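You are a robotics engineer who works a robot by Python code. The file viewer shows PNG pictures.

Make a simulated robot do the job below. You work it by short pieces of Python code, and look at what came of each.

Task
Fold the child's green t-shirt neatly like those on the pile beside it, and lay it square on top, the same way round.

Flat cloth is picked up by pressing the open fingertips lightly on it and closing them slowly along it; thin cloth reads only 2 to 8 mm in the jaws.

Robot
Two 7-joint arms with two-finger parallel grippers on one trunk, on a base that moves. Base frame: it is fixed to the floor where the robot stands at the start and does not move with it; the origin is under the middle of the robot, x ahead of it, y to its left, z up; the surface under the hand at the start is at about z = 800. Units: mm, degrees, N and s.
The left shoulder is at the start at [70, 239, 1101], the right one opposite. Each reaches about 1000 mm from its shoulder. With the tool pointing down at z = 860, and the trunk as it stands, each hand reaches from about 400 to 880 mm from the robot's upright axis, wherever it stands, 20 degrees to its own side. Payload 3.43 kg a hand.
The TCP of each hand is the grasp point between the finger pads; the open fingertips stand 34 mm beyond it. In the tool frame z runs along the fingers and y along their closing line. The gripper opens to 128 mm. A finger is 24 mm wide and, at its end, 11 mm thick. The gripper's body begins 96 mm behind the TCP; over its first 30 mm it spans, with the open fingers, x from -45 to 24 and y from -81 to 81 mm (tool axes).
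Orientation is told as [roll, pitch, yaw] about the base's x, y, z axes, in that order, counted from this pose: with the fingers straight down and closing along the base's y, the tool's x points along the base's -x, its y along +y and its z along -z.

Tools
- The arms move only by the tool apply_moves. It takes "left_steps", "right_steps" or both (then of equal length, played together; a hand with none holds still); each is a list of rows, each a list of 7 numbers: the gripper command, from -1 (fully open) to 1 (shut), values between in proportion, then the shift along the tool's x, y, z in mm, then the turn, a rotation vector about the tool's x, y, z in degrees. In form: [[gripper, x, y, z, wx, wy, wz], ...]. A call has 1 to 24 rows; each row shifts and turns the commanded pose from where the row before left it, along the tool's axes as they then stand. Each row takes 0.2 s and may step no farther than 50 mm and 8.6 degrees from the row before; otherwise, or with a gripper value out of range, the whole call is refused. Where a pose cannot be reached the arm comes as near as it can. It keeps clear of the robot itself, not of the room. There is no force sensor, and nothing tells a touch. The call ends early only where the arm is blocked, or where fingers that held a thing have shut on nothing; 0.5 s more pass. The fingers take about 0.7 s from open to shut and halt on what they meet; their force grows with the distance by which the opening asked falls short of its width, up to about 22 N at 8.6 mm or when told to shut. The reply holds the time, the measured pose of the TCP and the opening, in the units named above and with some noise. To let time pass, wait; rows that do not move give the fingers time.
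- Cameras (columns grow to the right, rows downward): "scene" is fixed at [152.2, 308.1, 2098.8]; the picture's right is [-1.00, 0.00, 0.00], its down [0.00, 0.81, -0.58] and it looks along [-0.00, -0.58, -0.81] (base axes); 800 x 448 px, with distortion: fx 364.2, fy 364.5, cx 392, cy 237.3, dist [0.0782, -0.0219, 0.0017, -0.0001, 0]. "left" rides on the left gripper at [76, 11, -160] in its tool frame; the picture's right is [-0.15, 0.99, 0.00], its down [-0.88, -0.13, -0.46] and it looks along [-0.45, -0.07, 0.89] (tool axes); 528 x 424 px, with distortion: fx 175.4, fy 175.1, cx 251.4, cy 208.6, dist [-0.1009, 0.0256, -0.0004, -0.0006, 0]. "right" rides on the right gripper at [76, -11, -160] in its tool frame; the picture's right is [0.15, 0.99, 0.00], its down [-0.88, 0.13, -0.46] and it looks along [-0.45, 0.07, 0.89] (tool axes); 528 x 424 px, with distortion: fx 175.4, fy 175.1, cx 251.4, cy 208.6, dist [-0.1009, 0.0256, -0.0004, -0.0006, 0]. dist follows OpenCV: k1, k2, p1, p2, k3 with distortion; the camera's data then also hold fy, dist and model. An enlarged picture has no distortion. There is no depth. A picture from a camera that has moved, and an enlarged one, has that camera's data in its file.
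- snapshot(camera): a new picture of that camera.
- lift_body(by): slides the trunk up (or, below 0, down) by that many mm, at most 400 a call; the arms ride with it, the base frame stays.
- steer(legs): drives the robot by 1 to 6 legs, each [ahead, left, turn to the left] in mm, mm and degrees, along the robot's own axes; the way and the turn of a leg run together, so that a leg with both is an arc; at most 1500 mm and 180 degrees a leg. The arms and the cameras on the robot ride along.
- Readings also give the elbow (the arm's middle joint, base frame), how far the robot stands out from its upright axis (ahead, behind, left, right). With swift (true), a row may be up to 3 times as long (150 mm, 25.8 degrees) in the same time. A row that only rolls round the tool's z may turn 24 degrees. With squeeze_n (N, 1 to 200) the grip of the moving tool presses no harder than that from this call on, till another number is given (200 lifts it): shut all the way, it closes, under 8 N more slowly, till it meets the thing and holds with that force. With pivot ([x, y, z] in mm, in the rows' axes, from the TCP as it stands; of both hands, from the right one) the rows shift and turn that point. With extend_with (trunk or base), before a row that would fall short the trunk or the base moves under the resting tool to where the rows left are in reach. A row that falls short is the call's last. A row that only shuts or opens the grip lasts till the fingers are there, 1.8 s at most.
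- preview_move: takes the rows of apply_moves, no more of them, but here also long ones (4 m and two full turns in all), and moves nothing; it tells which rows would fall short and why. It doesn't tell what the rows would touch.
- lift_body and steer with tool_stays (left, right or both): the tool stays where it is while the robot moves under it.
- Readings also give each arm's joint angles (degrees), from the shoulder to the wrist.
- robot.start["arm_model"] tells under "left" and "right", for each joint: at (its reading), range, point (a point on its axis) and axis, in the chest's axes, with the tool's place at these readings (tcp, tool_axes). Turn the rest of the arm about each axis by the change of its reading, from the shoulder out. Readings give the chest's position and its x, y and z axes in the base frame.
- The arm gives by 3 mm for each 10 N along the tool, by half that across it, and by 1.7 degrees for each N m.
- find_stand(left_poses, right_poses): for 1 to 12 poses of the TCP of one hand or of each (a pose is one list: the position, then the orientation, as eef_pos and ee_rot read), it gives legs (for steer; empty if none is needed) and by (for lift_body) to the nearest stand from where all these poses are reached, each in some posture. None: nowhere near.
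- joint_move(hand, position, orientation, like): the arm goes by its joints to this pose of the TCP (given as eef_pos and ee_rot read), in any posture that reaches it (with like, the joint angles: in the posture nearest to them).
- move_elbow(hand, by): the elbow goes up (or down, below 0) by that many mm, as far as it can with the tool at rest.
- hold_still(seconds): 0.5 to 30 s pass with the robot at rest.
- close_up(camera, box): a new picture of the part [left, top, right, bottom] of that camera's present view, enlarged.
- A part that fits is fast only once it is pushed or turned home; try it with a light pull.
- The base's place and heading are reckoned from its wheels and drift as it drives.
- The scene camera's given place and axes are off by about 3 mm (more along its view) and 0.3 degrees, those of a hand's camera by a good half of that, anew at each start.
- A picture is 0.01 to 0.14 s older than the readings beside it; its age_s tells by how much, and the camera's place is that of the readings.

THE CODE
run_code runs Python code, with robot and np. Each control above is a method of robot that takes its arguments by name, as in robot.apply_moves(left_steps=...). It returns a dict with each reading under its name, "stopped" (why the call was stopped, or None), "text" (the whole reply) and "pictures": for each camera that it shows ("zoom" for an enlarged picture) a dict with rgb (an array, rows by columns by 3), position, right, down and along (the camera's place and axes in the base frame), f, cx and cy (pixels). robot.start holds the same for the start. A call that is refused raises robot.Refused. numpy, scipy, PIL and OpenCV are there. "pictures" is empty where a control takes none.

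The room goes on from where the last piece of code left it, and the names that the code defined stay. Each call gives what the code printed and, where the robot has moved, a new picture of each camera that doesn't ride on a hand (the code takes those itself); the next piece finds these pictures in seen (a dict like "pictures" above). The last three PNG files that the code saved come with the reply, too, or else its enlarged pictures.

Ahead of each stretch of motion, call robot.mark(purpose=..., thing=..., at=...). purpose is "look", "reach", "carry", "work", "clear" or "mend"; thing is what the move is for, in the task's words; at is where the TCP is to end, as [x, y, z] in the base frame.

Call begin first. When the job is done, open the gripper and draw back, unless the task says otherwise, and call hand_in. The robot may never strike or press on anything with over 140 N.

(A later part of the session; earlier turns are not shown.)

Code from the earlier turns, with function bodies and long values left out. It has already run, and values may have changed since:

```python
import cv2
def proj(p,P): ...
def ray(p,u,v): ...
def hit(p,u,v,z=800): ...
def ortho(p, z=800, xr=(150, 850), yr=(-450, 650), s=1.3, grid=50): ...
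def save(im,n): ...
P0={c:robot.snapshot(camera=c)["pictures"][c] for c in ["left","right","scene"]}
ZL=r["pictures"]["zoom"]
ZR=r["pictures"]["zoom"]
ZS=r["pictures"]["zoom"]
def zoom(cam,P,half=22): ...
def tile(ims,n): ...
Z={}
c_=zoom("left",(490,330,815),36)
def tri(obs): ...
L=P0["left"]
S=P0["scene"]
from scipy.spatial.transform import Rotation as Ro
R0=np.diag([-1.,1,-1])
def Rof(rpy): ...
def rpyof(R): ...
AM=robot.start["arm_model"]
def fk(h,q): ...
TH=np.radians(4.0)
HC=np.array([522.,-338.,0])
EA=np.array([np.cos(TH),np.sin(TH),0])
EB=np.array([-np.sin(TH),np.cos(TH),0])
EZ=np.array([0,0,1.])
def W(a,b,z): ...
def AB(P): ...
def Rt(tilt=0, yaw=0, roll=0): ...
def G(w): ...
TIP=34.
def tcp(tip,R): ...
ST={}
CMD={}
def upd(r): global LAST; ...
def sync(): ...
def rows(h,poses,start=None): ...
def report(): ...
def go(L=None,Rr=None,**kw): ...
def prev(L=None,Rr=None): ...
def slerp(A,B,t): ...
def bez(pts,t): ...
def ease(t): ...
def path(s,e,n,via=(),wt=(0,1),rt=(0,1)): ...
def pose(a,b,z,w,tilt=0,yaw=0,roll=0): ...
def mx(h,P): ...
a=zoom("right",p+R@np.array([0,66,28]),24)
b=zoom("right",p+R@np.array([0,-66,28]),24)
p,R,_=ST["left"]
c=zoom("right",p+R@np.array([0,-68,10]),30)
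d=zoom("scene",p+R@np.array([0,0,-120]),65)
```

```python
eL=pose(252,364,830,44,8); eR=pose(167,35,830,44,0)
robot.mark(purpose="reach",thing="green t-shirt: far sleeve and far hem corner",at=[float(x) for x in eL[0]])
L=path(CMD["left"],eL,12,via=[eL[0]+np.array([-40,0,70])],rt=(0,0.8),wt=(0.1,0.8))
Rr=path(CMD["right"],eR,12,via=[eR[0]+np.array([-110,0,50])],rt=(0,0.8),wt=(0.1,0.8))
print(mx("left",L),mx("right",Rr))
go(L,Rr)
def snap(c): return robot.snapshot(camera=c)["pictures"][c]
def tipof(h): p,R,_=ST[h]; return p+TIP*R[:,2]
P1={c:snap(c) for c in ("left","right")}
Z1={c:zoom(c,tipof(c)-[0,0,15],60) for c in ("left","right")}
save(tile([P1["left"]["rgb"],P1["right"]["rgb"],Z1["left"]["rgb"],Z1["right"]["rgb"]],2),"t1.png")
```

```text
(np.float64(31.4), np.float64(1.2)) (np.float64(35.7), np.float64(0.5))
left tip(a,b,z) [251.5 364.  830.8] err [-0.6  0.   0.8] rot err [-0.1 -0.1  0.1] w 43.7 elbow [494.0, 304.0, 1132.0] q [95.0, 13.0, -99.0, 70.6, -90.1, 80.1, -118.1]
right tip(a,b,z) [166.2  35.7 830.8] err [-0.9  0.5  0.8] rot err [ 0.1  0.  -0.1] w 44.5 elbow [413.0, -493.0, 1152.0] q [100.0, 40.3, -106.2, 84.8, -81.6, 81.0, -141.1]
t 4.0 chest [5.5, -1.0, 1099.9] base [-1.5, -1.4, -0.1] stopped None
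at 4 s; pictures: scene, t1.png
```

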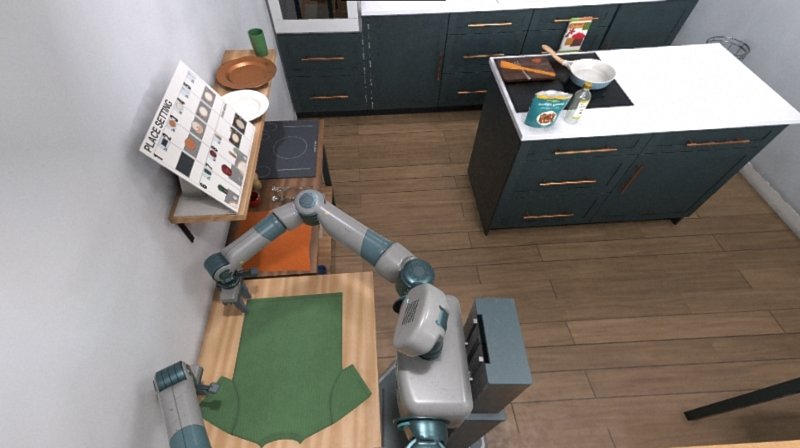

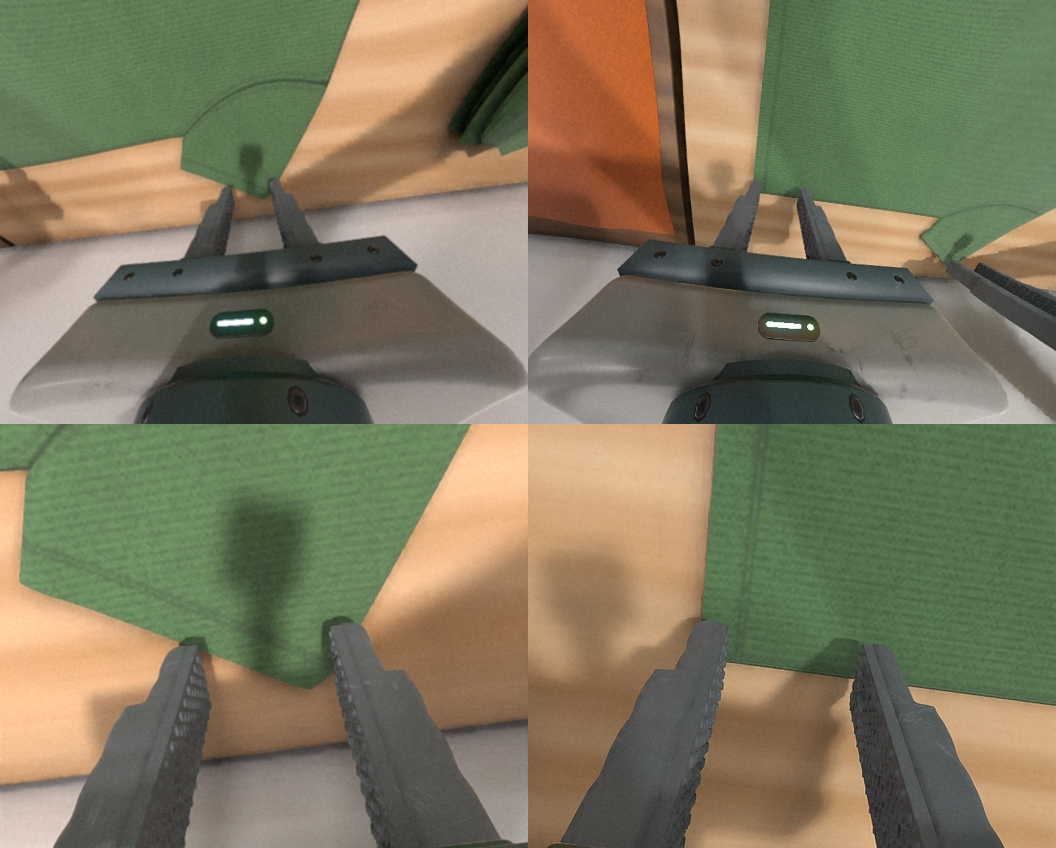

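```python
def orthoS(p,z=801,ar=(-300,300),br=(-60,560),s=1.5,grid=50,Wf=None):
    Wf=Wf or (HC,EA,EB)
    As=np.arange(ar[1],ar[0],-1/s); Bs=np.arange(br[1],br[0],-1/s)
    B,A=np.meshgrid(Bs,As)
    P=Wf[0]+A[...,None]*Wf[1]+B[...,None]*Wf[2]+z*EZ
    uv=np.nan_to_num(proj(p,P),nan=-10).astype(np.float32)
    im=cv2.remap(np.ascontiguousarray(p["rgb"]),uv[...,0],uv[...,1],cv2.INTER_CUBIC)
    if grid:
        ov=im.copy()
        xs=range(int(np.ceil(ar[0]/grid))*grid,ar[1]+1,grid); ys=range(int(np.ceil(br[0]/grid))*grid,br[1]+1,grid)
        for x in xs: r=int(round((ar[1]-x)*s)); cv2.line(ov,(0,r),(im.shape[1],r),(255,255,255),1)
        for y in ys: c=int(round((br[1]-y)*s)); cv2.line(ov,(c,0),(c,im.shape[0]),(255,255,255),1)
        im=cv2.addWeighted(ov,0.25,im,0.75,0)
        for x in xs: cv2.putText(im,str(x),(2,int(round((ar[1]-x)*s))-2),0,0.4,(0,0,255),1)
        for y in ys: cv2.putText(im,str(y),(int(round((br[1]-y)*s))+2,12),0,0.4,(0,0,255),1)
    return im
a=orthoS(Z1["left"],801,(170,300),(270,430),4,20); b=orthoS(Z1["right"],801,(85,215),(-40,120),4,20)
save(np.hstack([a,b]),"t1.png")
# table height: match wood grain + cloth edges between the two views of each camera
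def ncc(a,b): a=a-a.mean(); b=b-b.mean(); return (a*b).sum()/np.sqrt((a*a).sum()*(b*b).sum())
def feat(im): f=im.astype(float); return cv2.GaussianBlur((f[...,0]-f[...,1])/(f.sum(-1)+1),(0,0),2)
for c,ar,br in (("left",(150,235),(250,470)),("right",(100,200),(80,250)),("right",(0,140),(-30,40))):
    sc=[(round(ncc(feat(orthoS(P0[c],z,ar,br,2,0)),feat(orthoS(P1[c],z,ar,br,2,0))),4),z) for z in np.arange(790,812,1.)]
    print(c,max(sc))
print(tri([(Z1["left"],20,581-424),(P0["left"],437/2,443/2)]))
print(tri([(Z1["left"],313,688-424),(P0["left"],514/2,466/2)]))
# fingertips as seen vs told
for c,pts in (("left",[(199,646-424),(332,625-424)]),("right",[(727-528,623-424),(862-528,645-424)])):
    p,R,w=ST[c]
    print(c,[proj(Z1[c],p+R@np.array([12,s*w/2,34])).round(1) for s in (-1,1)],pts)
```

```text
left (np.float64(0.9835), np.float64(805.0))
right (np.float64(0.968), np.float64(793.0))
right (np.float64(0.9854), np.float64(802.0))
(array([720.13206617, -43.32964809, 804.88775784]), [0.59, 0.59])
(array([777.8759208 ,  60.27700661, 800.60300925]), [0.09, 0.09])
left [array([197.9, 216.2]), array([326. , 197.8])] [(199, 222), (332, 201)]
right [array([204.6, 190.8]), array([334.8, 209.2])] [(199, 199), (334, 221)]
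at 4 s; pictures: t1.png
```

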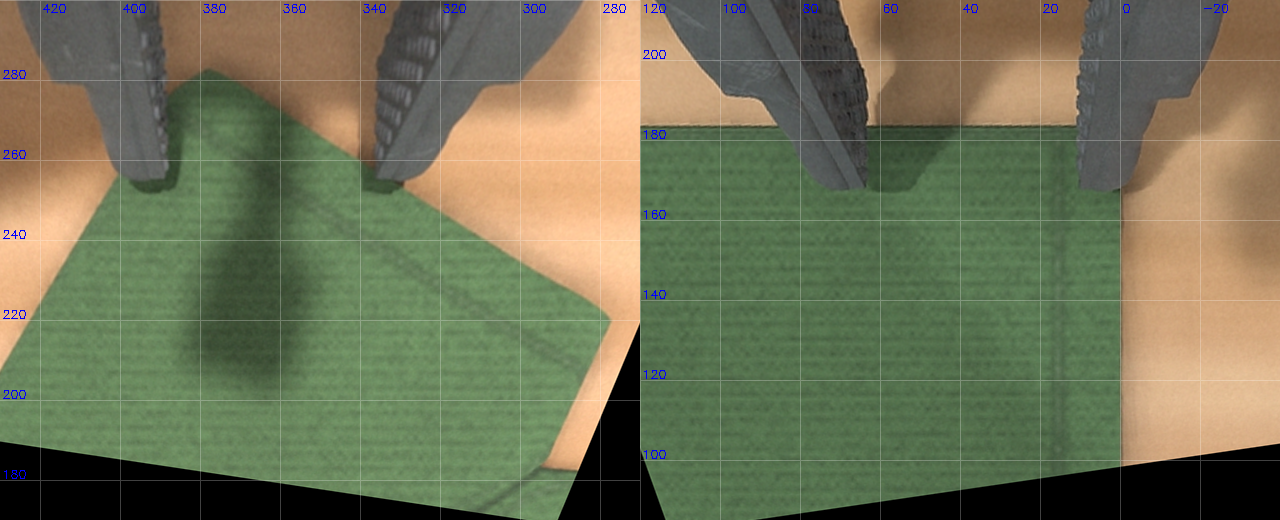

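```python
eL=pose(252,364,800.5,44,8); eR=pose(168,35,799,44,0)
robot.mark(purpose="reach",thing="green t-shirt: far sleeve and far hem corner",at=[float(x) for x in eL[0]])
go(path(CMD["left"],eL,5),path(CMD["right"],eR,5))
def look(half=60,dz=0):
    global PP,ZZ
    PP={c:snap(c) for c in ("left","right")}
    ZZ={c:zoom(c,tipof(c)-[0,0,dz],half) for c in ("left","right")}
    save(tile([PP["left"]["rgb"],PP["right"]["rgb"],ZZ["left"]["rgb"],ZZ["right"]["rgb"]],2),"t1.png")
look(45)
```

```text
left tip(a,b,z) [251.2 364.3 803.8] err [-0.9  0.3  3.3] rot err [-0.1 -0.1  0.1] w 43.3 elbow [494.0, 303.0, 1121.0] q [93.7, 12.8, -101.3, 70.4, -90.5, 77.2, -117.8]
right tip(a,b,z) [167.3  36.2 802.2] err [-0.8  1.2  3.2] rot err [ 0.  -0.1 -0.1] w 44.5 elbow [417.0, -491.0, 1136.0] q [97.5, 40.0, -106.6, 84.4, -83.2, 78.7, -141.0]
t 5.4 chest [4.8, -1.0, 1099.7] base [-1.5, -1.4, -0.1] stopped None
at 5 s; pictures: scene, t1.png
```

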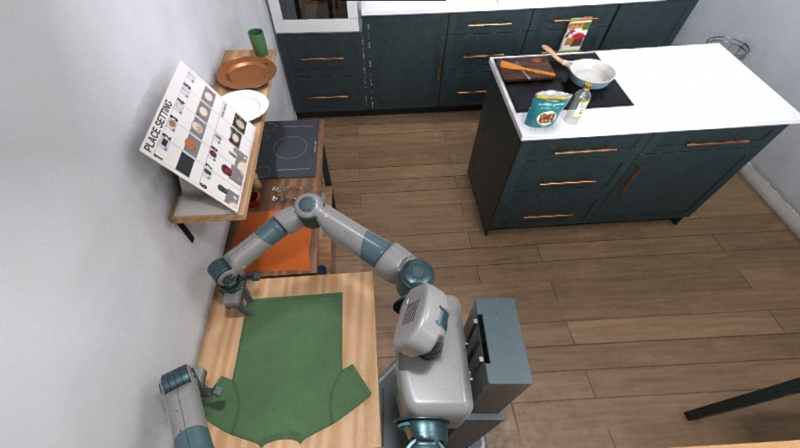

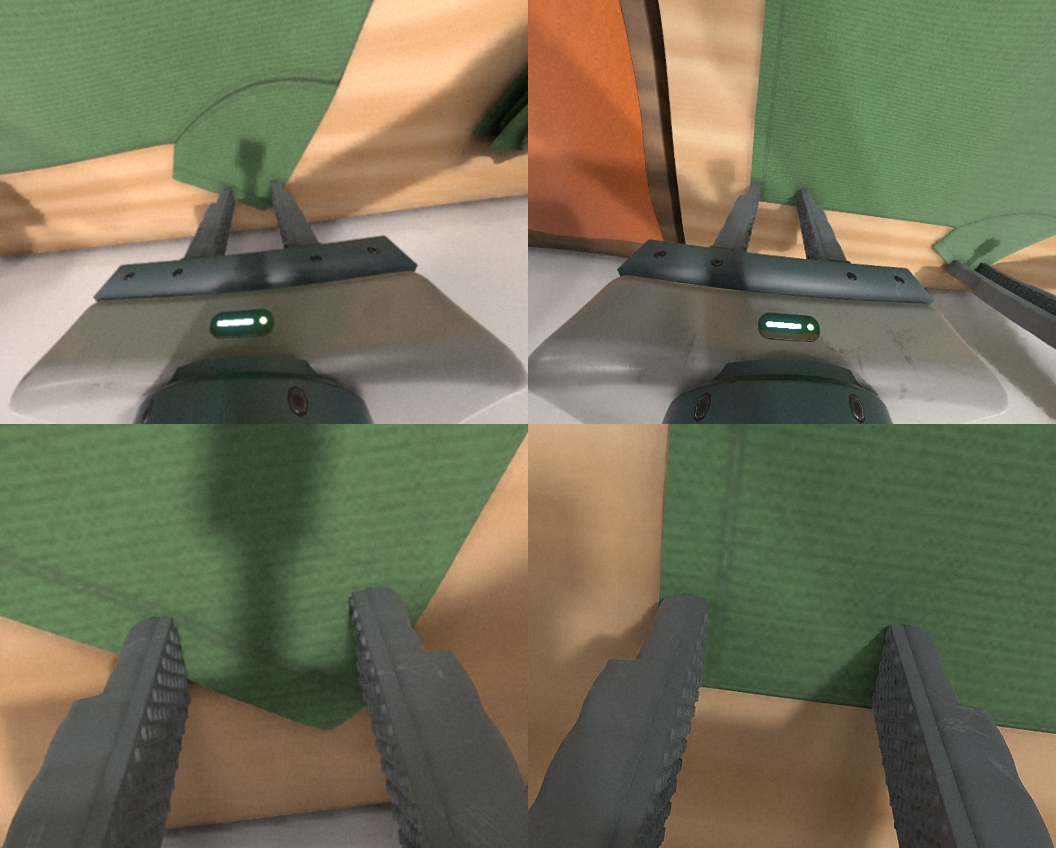

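```python
robot.mark(purpose="work",thing="green t-shirt: pinch far sleeve and far hem corner",at=[float(x) for x in CMD["left"][0]])
ws=[39,34,29,24,19,14,8,0,0]
L=[pose(252,364-4*min(1,(44-w)/40),801,w,8) for w in ws]
Rr=[pose(168,35+16*min(1,(44-w)/40),799.5,w,0) for w in ws]
go(L,Rr); look(60)
```

```text
left tip(a,b,z) [250.9 360.8 803.8] err [-1.2  0.7  2.8] rot err [ 0.   0.  -0.1] w 4.6 elbow [495.0, 299.0, 1121.0] q [93.7, 12.2, -101.2, 69.9, -90.4, 77.4, -117.9]
right tip(a,b,z) [167.8  51.6 802.4] err [-0.2  0.6  2.9] rot err [-0.1 -0.  -0.2] w 8.4 elbow [422.0, -483.0, 1137.0] q [97.4, 38.7, -106.4, 84.7, -83.3, 78.9, -139.2]
t 7.4 chest [4.8, -0.9, 1099.5] base [-1.5, -1.4, -0.1] stopped None
at 7 s; pictures: scene, t1.png
```

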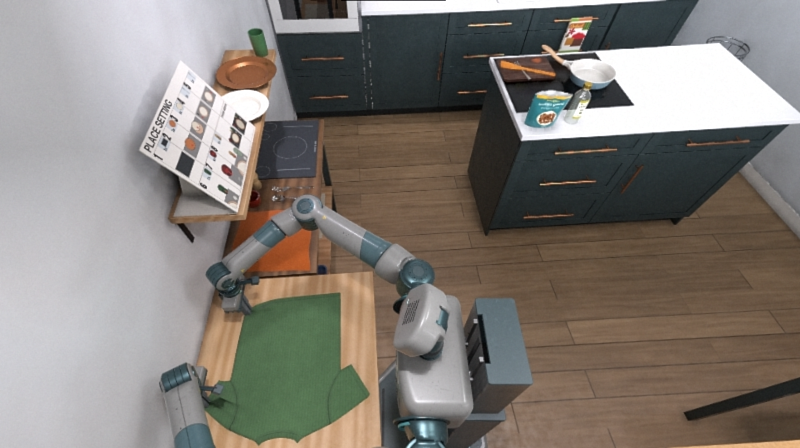

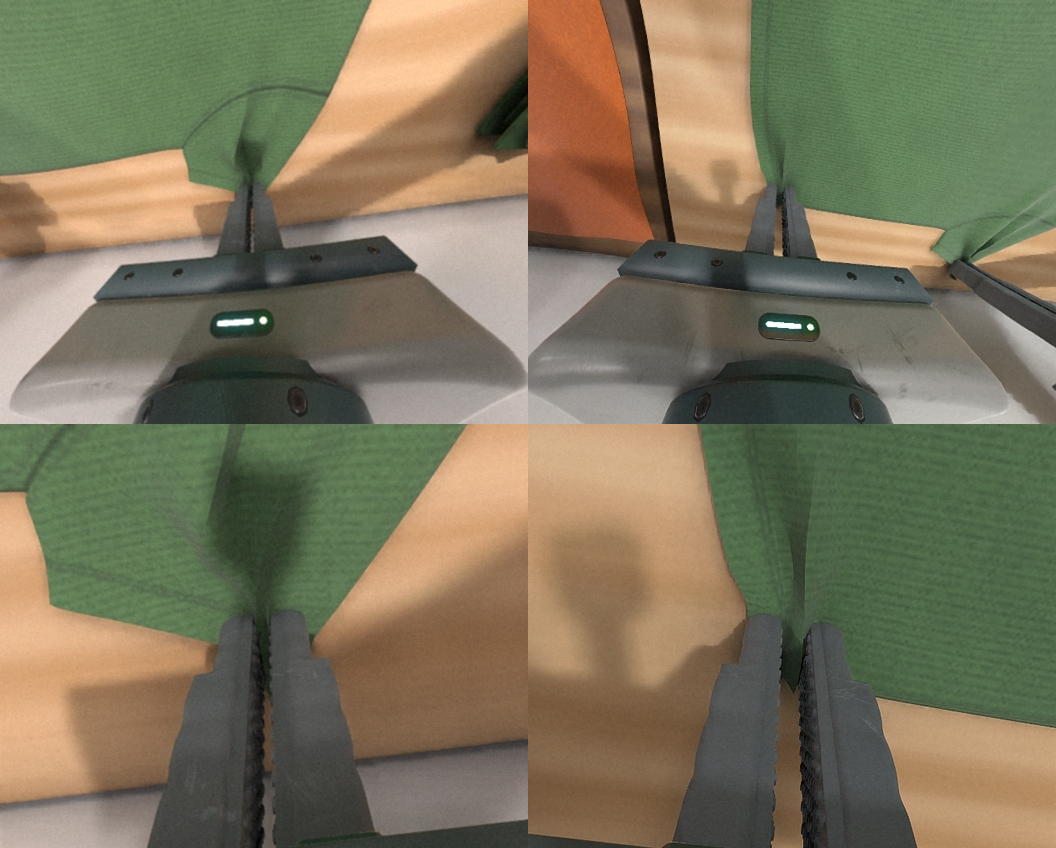

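```python
def scenez():
    return robot.close_up(camera="scene",box=[165,265,400,448])["pictures"]["zoom"]
SZ=scenez(); save(SZ["rgb"],"t2.png"); save(orthoS(SZ,802),"t3.png")
save(np.hstack([orthoS(PP["left"],802,(-100,300),(200,560),1.8,20),orthoS(PP["right"],802,(-100,300),(-60,300),1.8,20)]),"t1.png")
```

```text
at 7 s; pictures: t2.png, t3.png, t1.png
```

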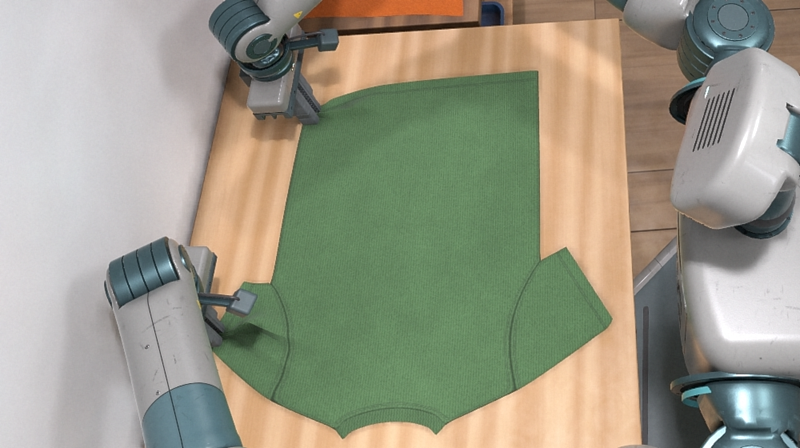

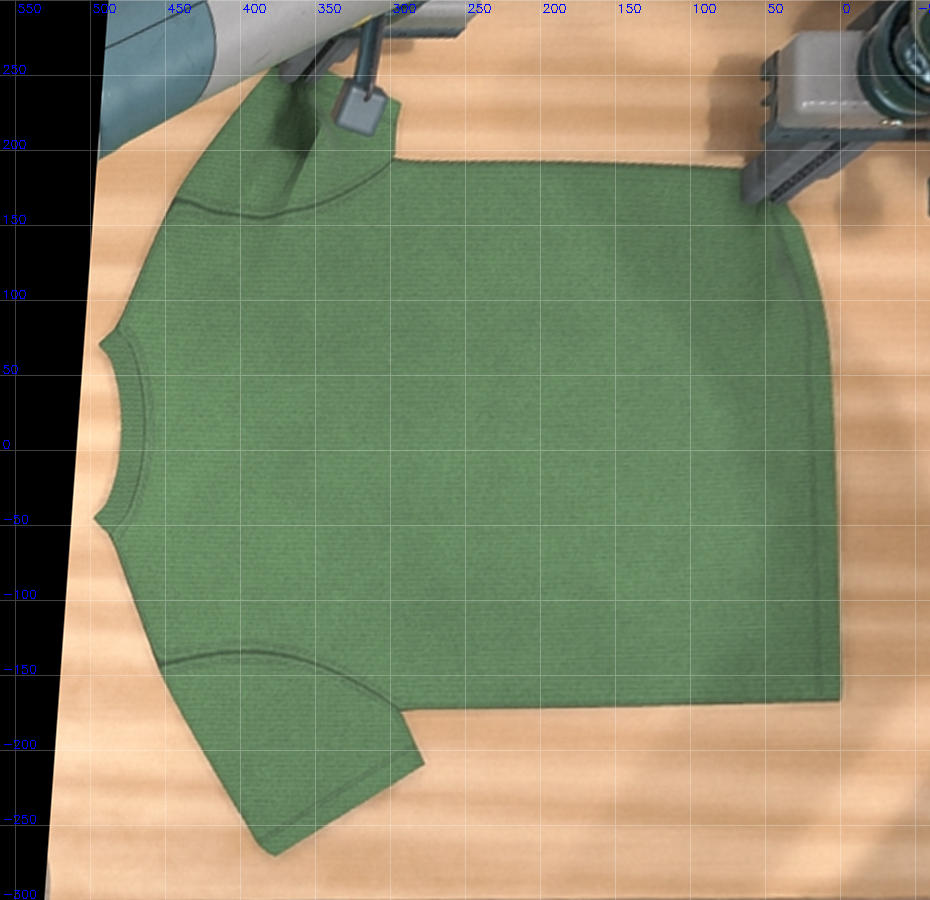

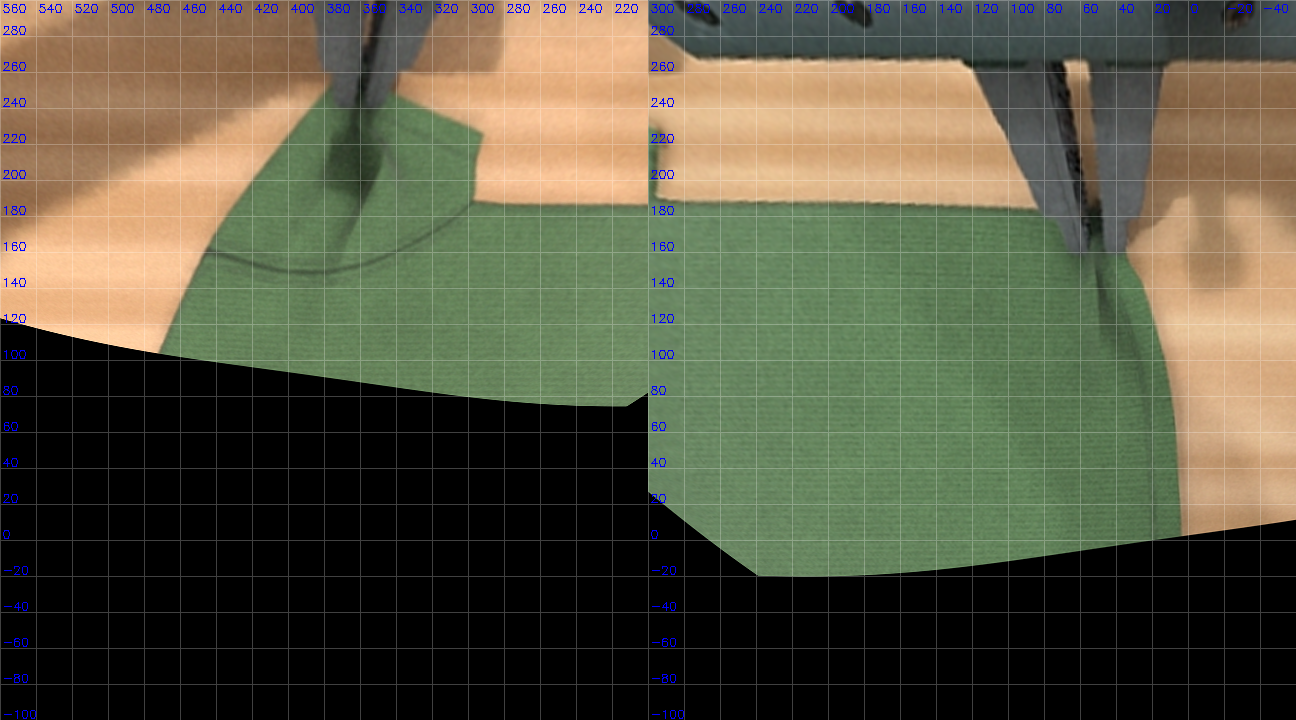

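```python
def arc(a0,a1,b0,b1,z0,z1,h,t0,t1,n,w=0,ex=1.6,yaw=0):
    out=[]
    for i in range(1,n+1):
        t=ease(i/n)
        z=z0+(z1-z0)*t+(h-(z1-z0)/2)*(1-abs(2*t-1)**ex)
        out.append(pose(a0+(a1-a0)*t,b0+(b1-b0)*t,z,w,t0+(t1-t0)*t,yaw))
    return out
L=arc(252,-20,360,360,803,832,124,8,48,20)
Rr=arc(168,60,51,49,802,826,52,0,48,20)
print(mx("left",L),mx("right",Rr),prev(L,Rr))
robot.mark(purpose="work",thing="green t-shirt: fold far side in",at=[float(x) for x in L[-1][0]])
go(L,Rr); look(70)
SZ=scenez(); save(SZ["rgb"],"t2.png"); save(orthoS(SZ,802),"t3.png")
```

```text
(np.float64(22.8), np.float64(2.6)) (np.float64(10.0), np.float64(3.2)) every row is in reach
left tip(a,b,z) [-21.  360.9 833.3] err [-0.9  1.   1.4] rot err [-0.1  0.3 -0.3] w 4.2 elbow [489.0, 204.0, 1188.0] q [104.0, -0.9, -120.0, 142.7, -130.1, 102.8, -28.3]
right tip(a,b,z) [ 59.2  50.  827.4] err [-0.8  0.9  1.4] rot err [-0.1 -0.   0.1] w 4.2 elbow [284.0, -612.0, 1092.0] q [90.9, 64.2, -111.1, 142.1, -155.8, 70.9, -90.2]
t 12.2 chest [3.8, -1.8, 1100.3] base [-1.5, -1.4, -0.1] stopped None
at 13 s; pictures: scene, t1.png, t2.png, t3.png
```

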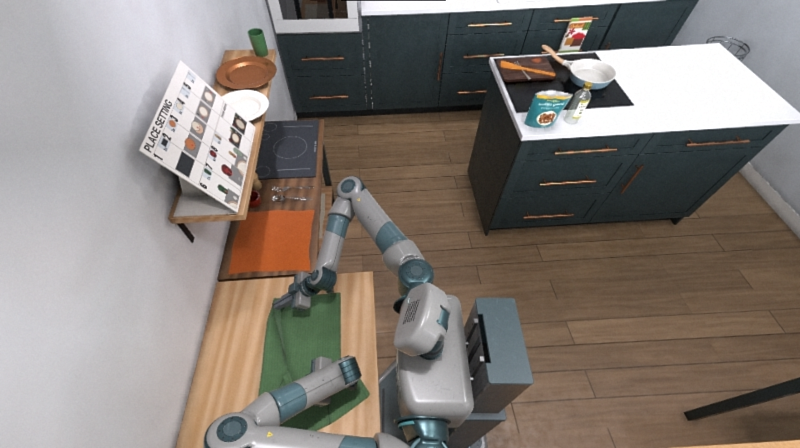

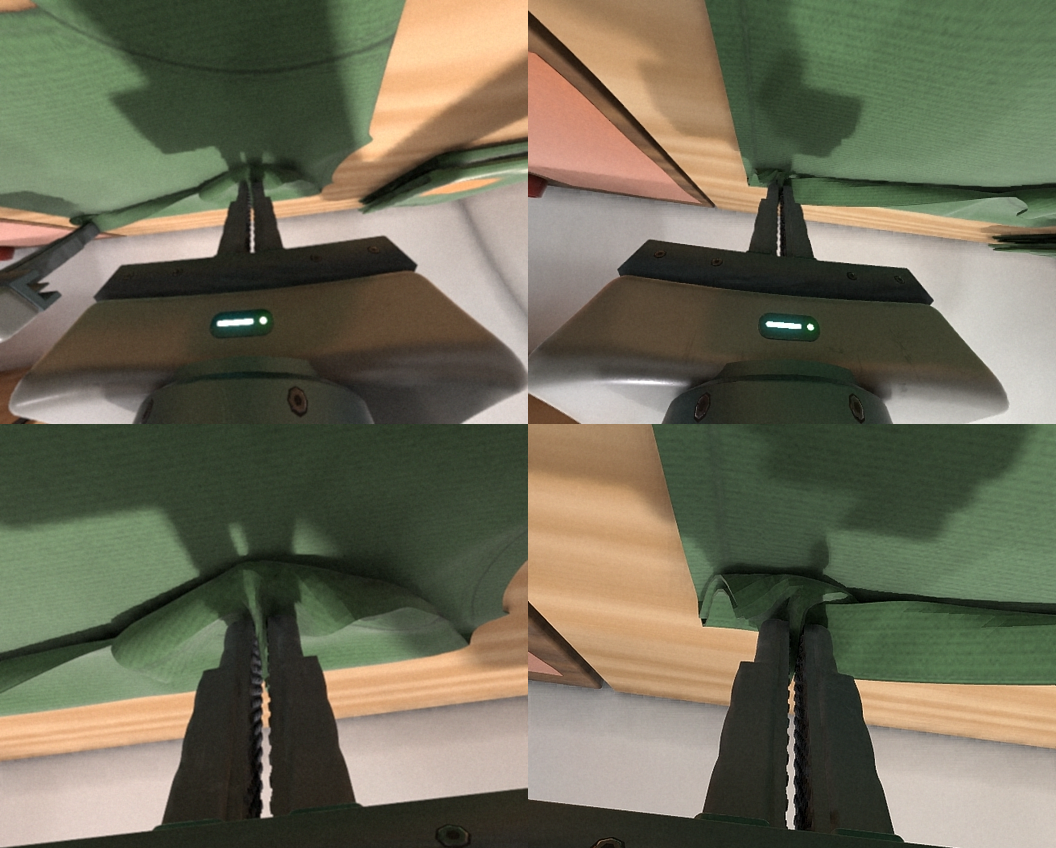

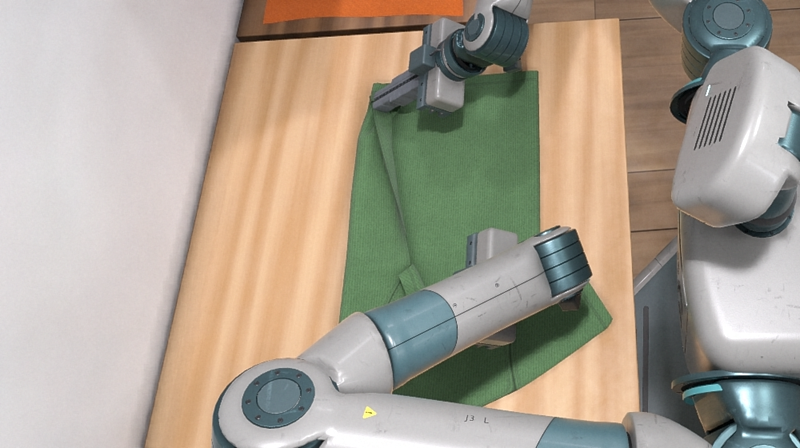

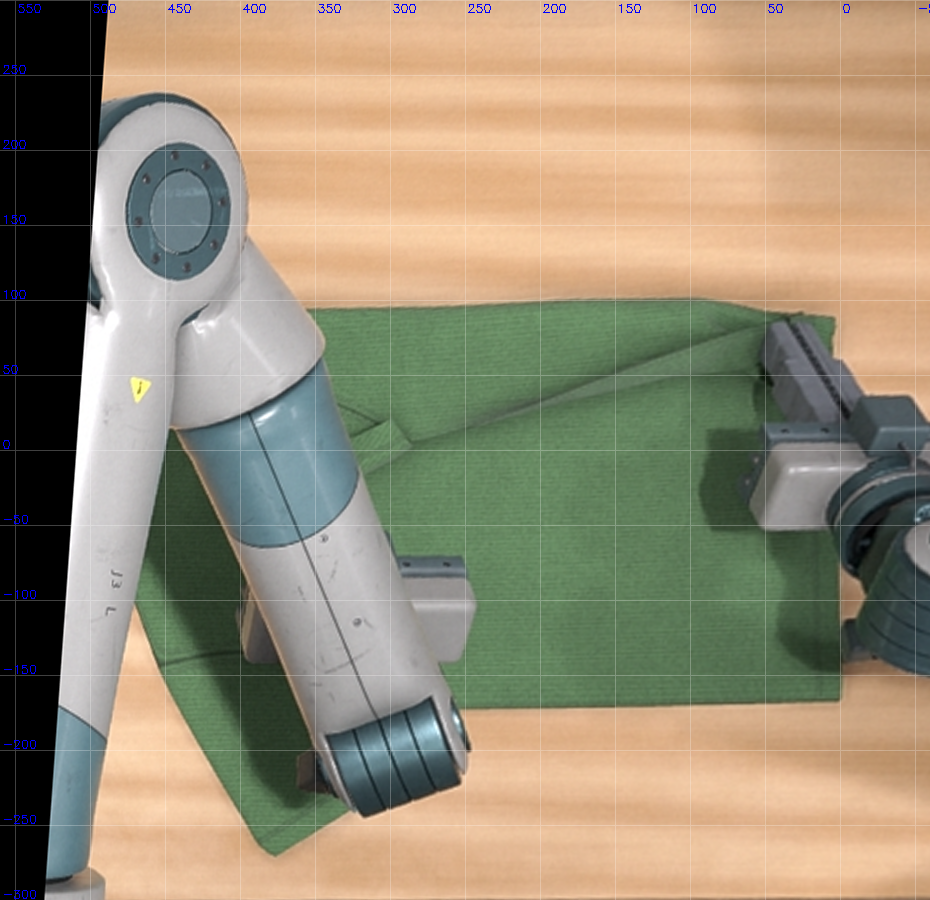

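```python
a=robot.close_up(camera="scene",box=[245,285,335,365])["pictures"]["zoom"]; save(a["rgb"],"t2.png")
z1=zoom("right",W(70,40,810),30); z2=zoom("right",W(40,280,810),45); z3=zoom("left",W(60,100,810),40); z4=zoom("left",W(40,450,810),45)
save(tile([z1["rgb"],z2["rgb"],z3["rgb"],z4["rgb"]],2),"t1.png")
print(AB(hit(ZZ["right"],702-528,625-424,802)), AB(hit(ZZ["left"],468,643-424,804)))
for c in PP: print(c,AB(PP[c]["position"]))
```

```text
[120.34512031   4.24575529 802.        ] [108.38884072 485.59146969 804.        ]
left [-215.02504426  372.70728507  906.9       ]
right [-135.59694997   37.75072395  900.4       ]
at 13 s; pictures: t2.png, t1.png
```

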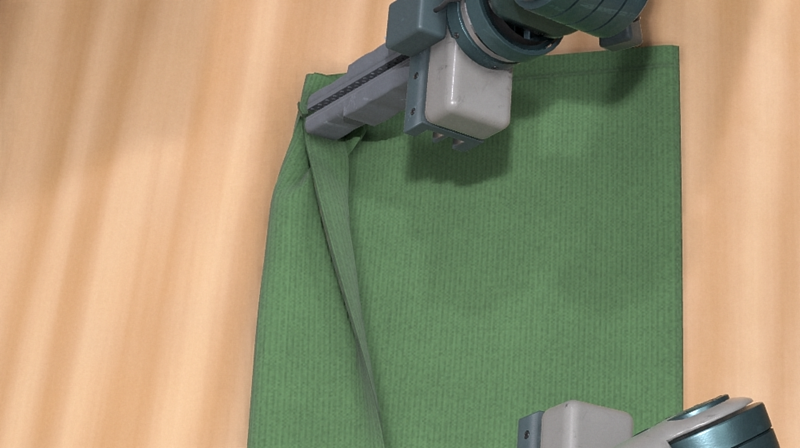

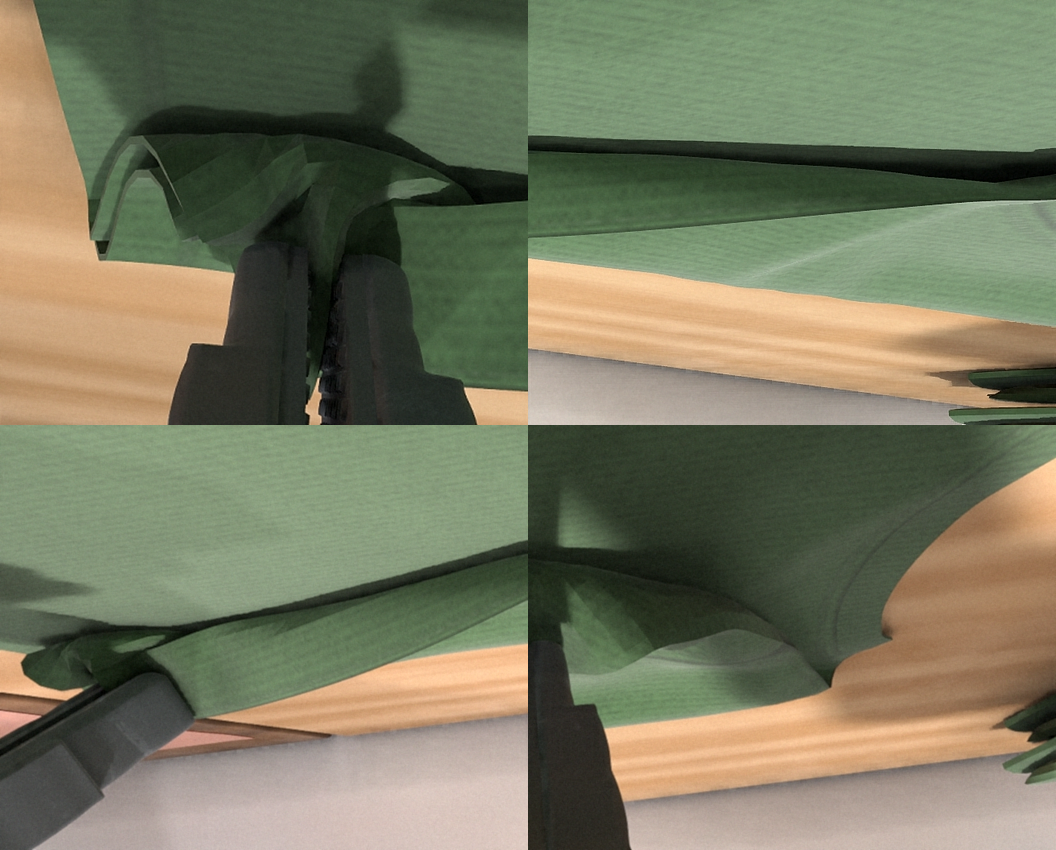

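```python
from scipy.interpolate import CubicSpline, PchipInterpolator
def spl(keys,n,ts=None,pchip=True):
    K=np.array(keys,float); ts=np.linspace(0,1,len(K)) if ts is None else np.array(ts)
    f=(PchipInterpolator if pchip else CubicSpline)(ts,K)
    return [pose(*f(i/n)) for i in range(1,n+1)]
ts=[0,.2,.42,.55,.78,1]
L=spl([(-20,360,832,0,48),(45,360,885,0,42),(122,360,912,0,34),(105,360,912,0,40),(50,360,872,0,52),(0,360,826,0,60)],22,ts)
Rr=spl([(60,49,826,0,48),(86,49,841,0,42),(122,49,843,0,34),(112,49,843,0,40),(92,47,836,0,52),(74,45,824,0,60)],22,ts)
print(mx("left",L),mx("right",Rr),prev(L,Rr))
```

```text
(np.float64(23.0), np.float64(2.7)) (np.float64(10.8), np.float64(2.7)) every row is in reach
at 13 s; pictures: scene
```

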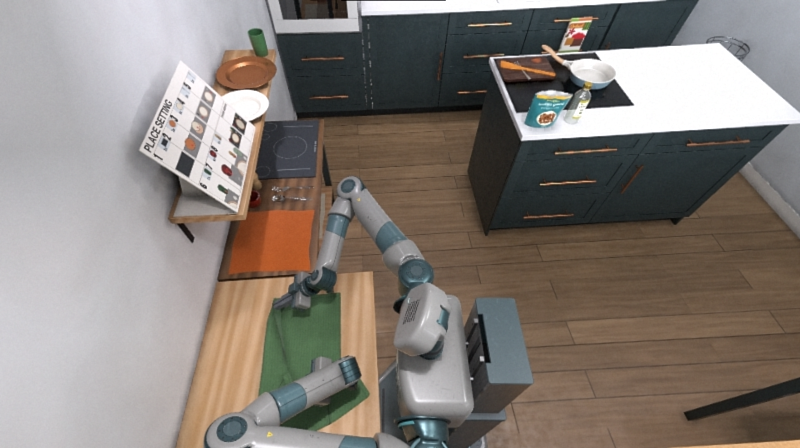

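```python
L=spl([(-20,360,832,0,48),(48,360,886,0,43),(118,360,911,0,36)],9)
Rr=spl([(60,49,826,0,48),(86,49,841,0,43),(118,49,843,0,36)],9)
robot.mark(purpose="mend",thing="green t-shirt: shift the far crease outward",at=[float(x) for x in L[-1][0]])
go(L,Rr); look(80,30)
SZ=scenez(); save(SZ["rgb"],"t2.png"); save(orthoS(SZ,802),"t3.png")
```

```text
left tip(a,b,z) [116.9 360.9 912.6] err [-1.3  0.9  1.5] rot err [-0.2 -0.2  0. ] w 4.2 elbow [457.0, 334.0, 1262.0] q [114.3, 16.7, -112.3, 121.3, -113.2, 76.9, -66.7]
right tip(a,b,z) [117.2  50.1 845. ] err [-1.   0.9  1.9] rot err [ 0.2 -0.2  0.1] w 4.2 elbow [322.0, -586.0, 1132.0] q [99.3, 58.0, -108.3, 127.2, -128.3, 65.9, -104.1]
t 15.3 chest [4.3, -1.3, 1100.8] base [-1.5, -1.4, -0.1] stopped None
at 16 s; pictures: scene, t1.png, t2.png, t3.png
```

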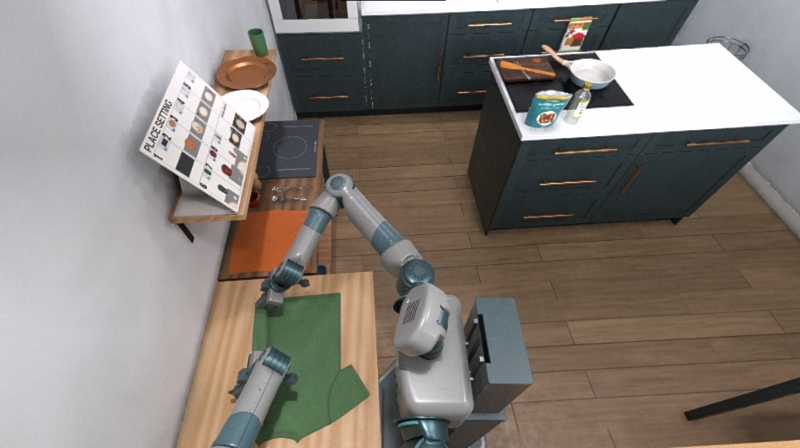

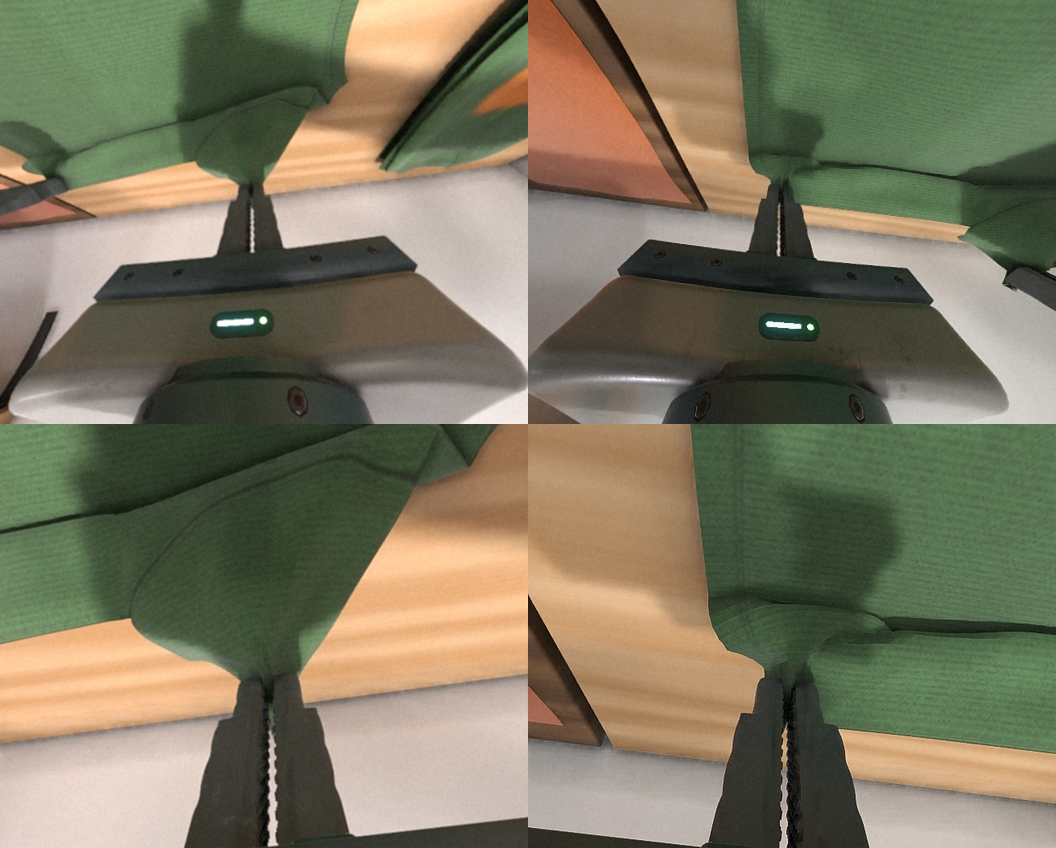

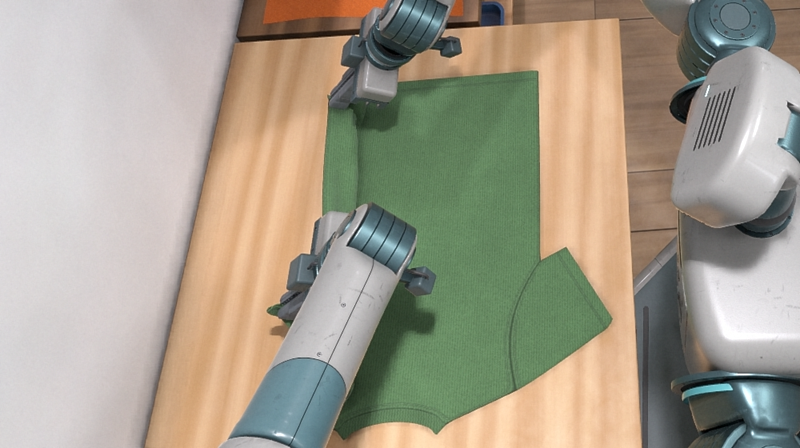

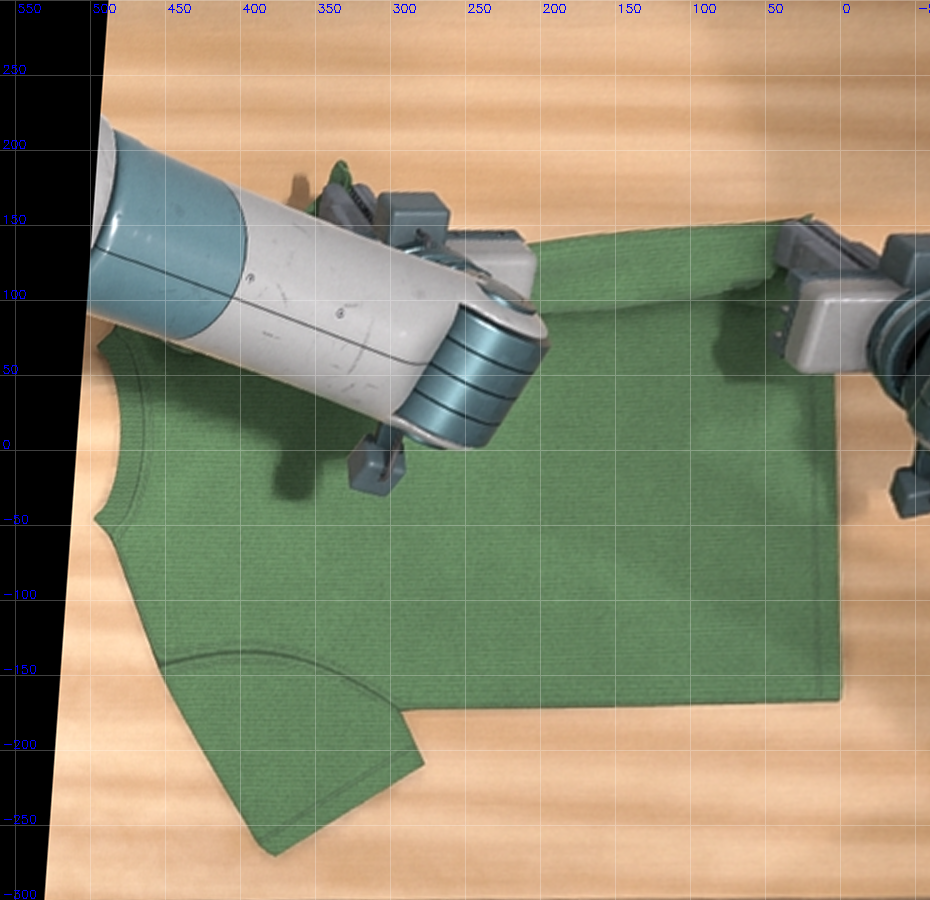

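```python
z1=zoom("left",W(80,470,810),30); z2=zoom("right",W(95,15,810),24); z3=zoom("left",W(95,40,810),30); z4=zoom("right",W(80,400,830),40)
save(tile([z1["rgb"],z2["rgb"],z3["rgb"],z4["rgb"]],2),"t1.png")
save(np.hstack([orthoS(PP["left"],805,(-100,250),(200,560),1.8,20),orthoS(PP["right"],805,(-100,250),(-60,300),1.8,20)]),"t2.png")
```

```text
at 16 s; pictures: t1.png, t2.png
```

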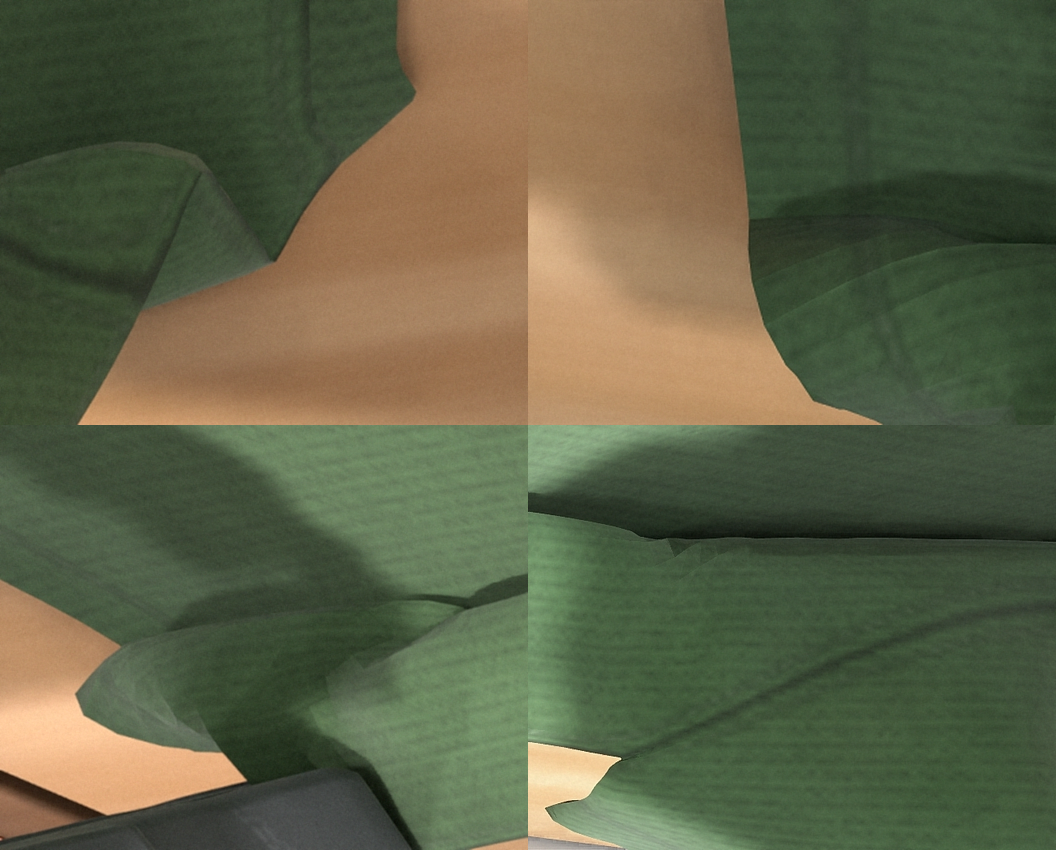

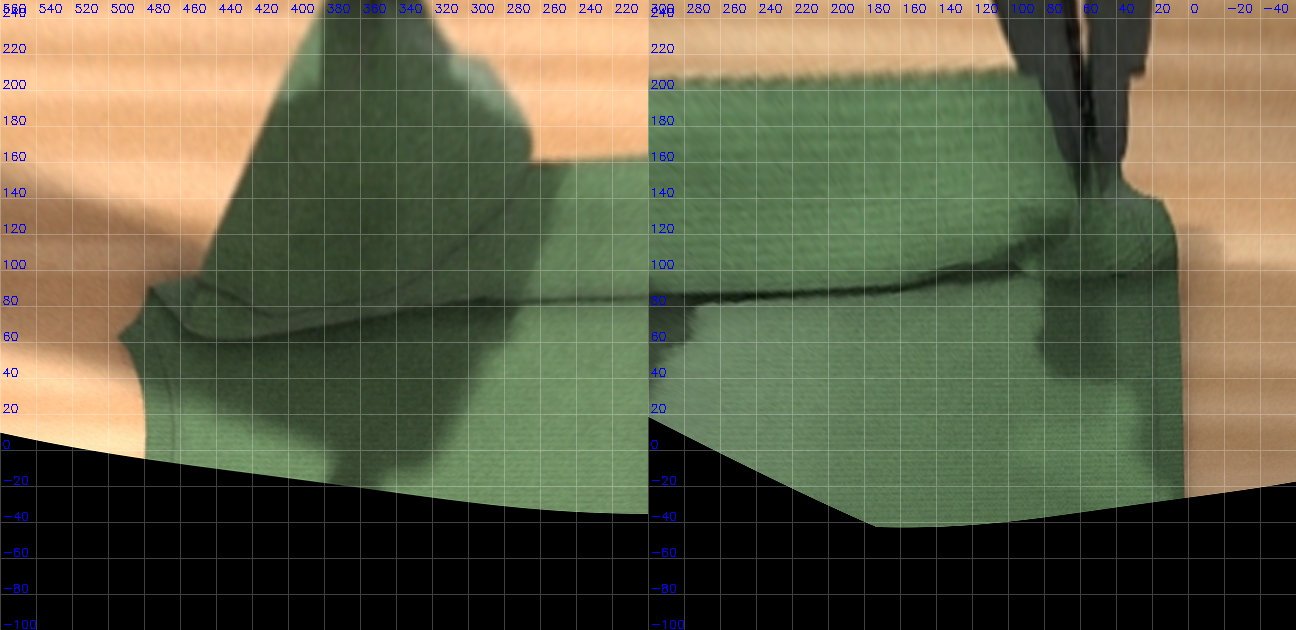

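```python
ts=[0,.25,.52,.78,1]
L=spl([(118,360,911,0,36),(194,360,904,0,30),(112,360,911,0,42),(48,360,868,0,53),(-2,360,826,0,60)],22,ts)
Rr=spl([(118,49,843,0,36),(130,49,838,0,30),(110,48,843,0,42),(90,47,835,0,53),(72,45,823,0,60)],22,ts)
print(mx("left",L),mx("right",Rr))
robot.mark(purpose="mend",thing="green t-shirt: lay the far side in again",at=[float(x) for x in L[-1][0]])
go(L,Rr); look(70)
SZ=scenez(); save(SZ["rgb"],"t2.png"); save(orthoS(SZ,802),"t3.png")
```

```text
(np.float64(25.9), np.float64(2.7)) (np.float64(5.7), np.float64(2.7))
STOPPED time_s: 22.5
left_eef_pos: [480.4, 21.8, 857.9]
left_ee_rot: [-0.4, -58.0, 4.2]
left_gripper_width: 4.2
left_joint angles: [105.8, -5.5, -128.4, 140.6, -137.2, 106.4, -22.7]
left_elbow: [483.0, 173.0, 1197.0]
right_eef_pos: [575.8, -280.5, 863.4]
right_ee_rot: [-1.9, -59.9, 7.0]
right_gripper_width: 4.2
right_joint angles: [16.9, 42.4, -20.0, 141.4, -163.7, 82.3, -140.5]
right_elbow: [193.0, -520.0, 800.0]
left joints allow a turn about the tool's z of: [70.0, -200.0]
right joints allow a turn about the tool's z of: [350.0, -40.0]
trunk travel left (down, up): [-582.0, 358.0]
robot x, y, heading: [-1.5, -1.1, -0.1]
stands out: [610.0, 300.0, 300.0, 600.0]
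chest position: [4.1, -0.8, 1100.4]
chest axes: [[1.0, 0.0002, -0.0037], [-0.0002, 1.0, 0.001], [0.0037, -0.001, 1.0]]
stopped in row 22 (right hand): the arm was blocked; the commanded pose is now the measured one
left tip(a,b,z) [ 12.4 361.7 839.9] err [14.9  2.9 14.9] rot err [-0.3  2.  -0.1] w 4.2 elbow [483.0, 173.0, 1197.0] q [105.8, -5.5, -128.4, 140.6, -137.2, 106.4, -22.7]
right tip(a,b,z) [ 87.1  54.  846.4] err [14.5  9.6 23.4] rot err [-1.   0.   1.4] w 4.2 elbow [193.0, -520.0, 800.0] q [16.9, 42.4, -20.0, 141.4, -163.7, 82.3, -140.5]
t 22.5 chest [4.1, -0.8, 1100.4] base [-1.5, -1.1, -0.1] stopped stopped in row 22 (right hand): the arm was blocked; the commanded pose is now the measured one
at 23 s; pictures: scene, t1.png, t2.png, t3.png
```

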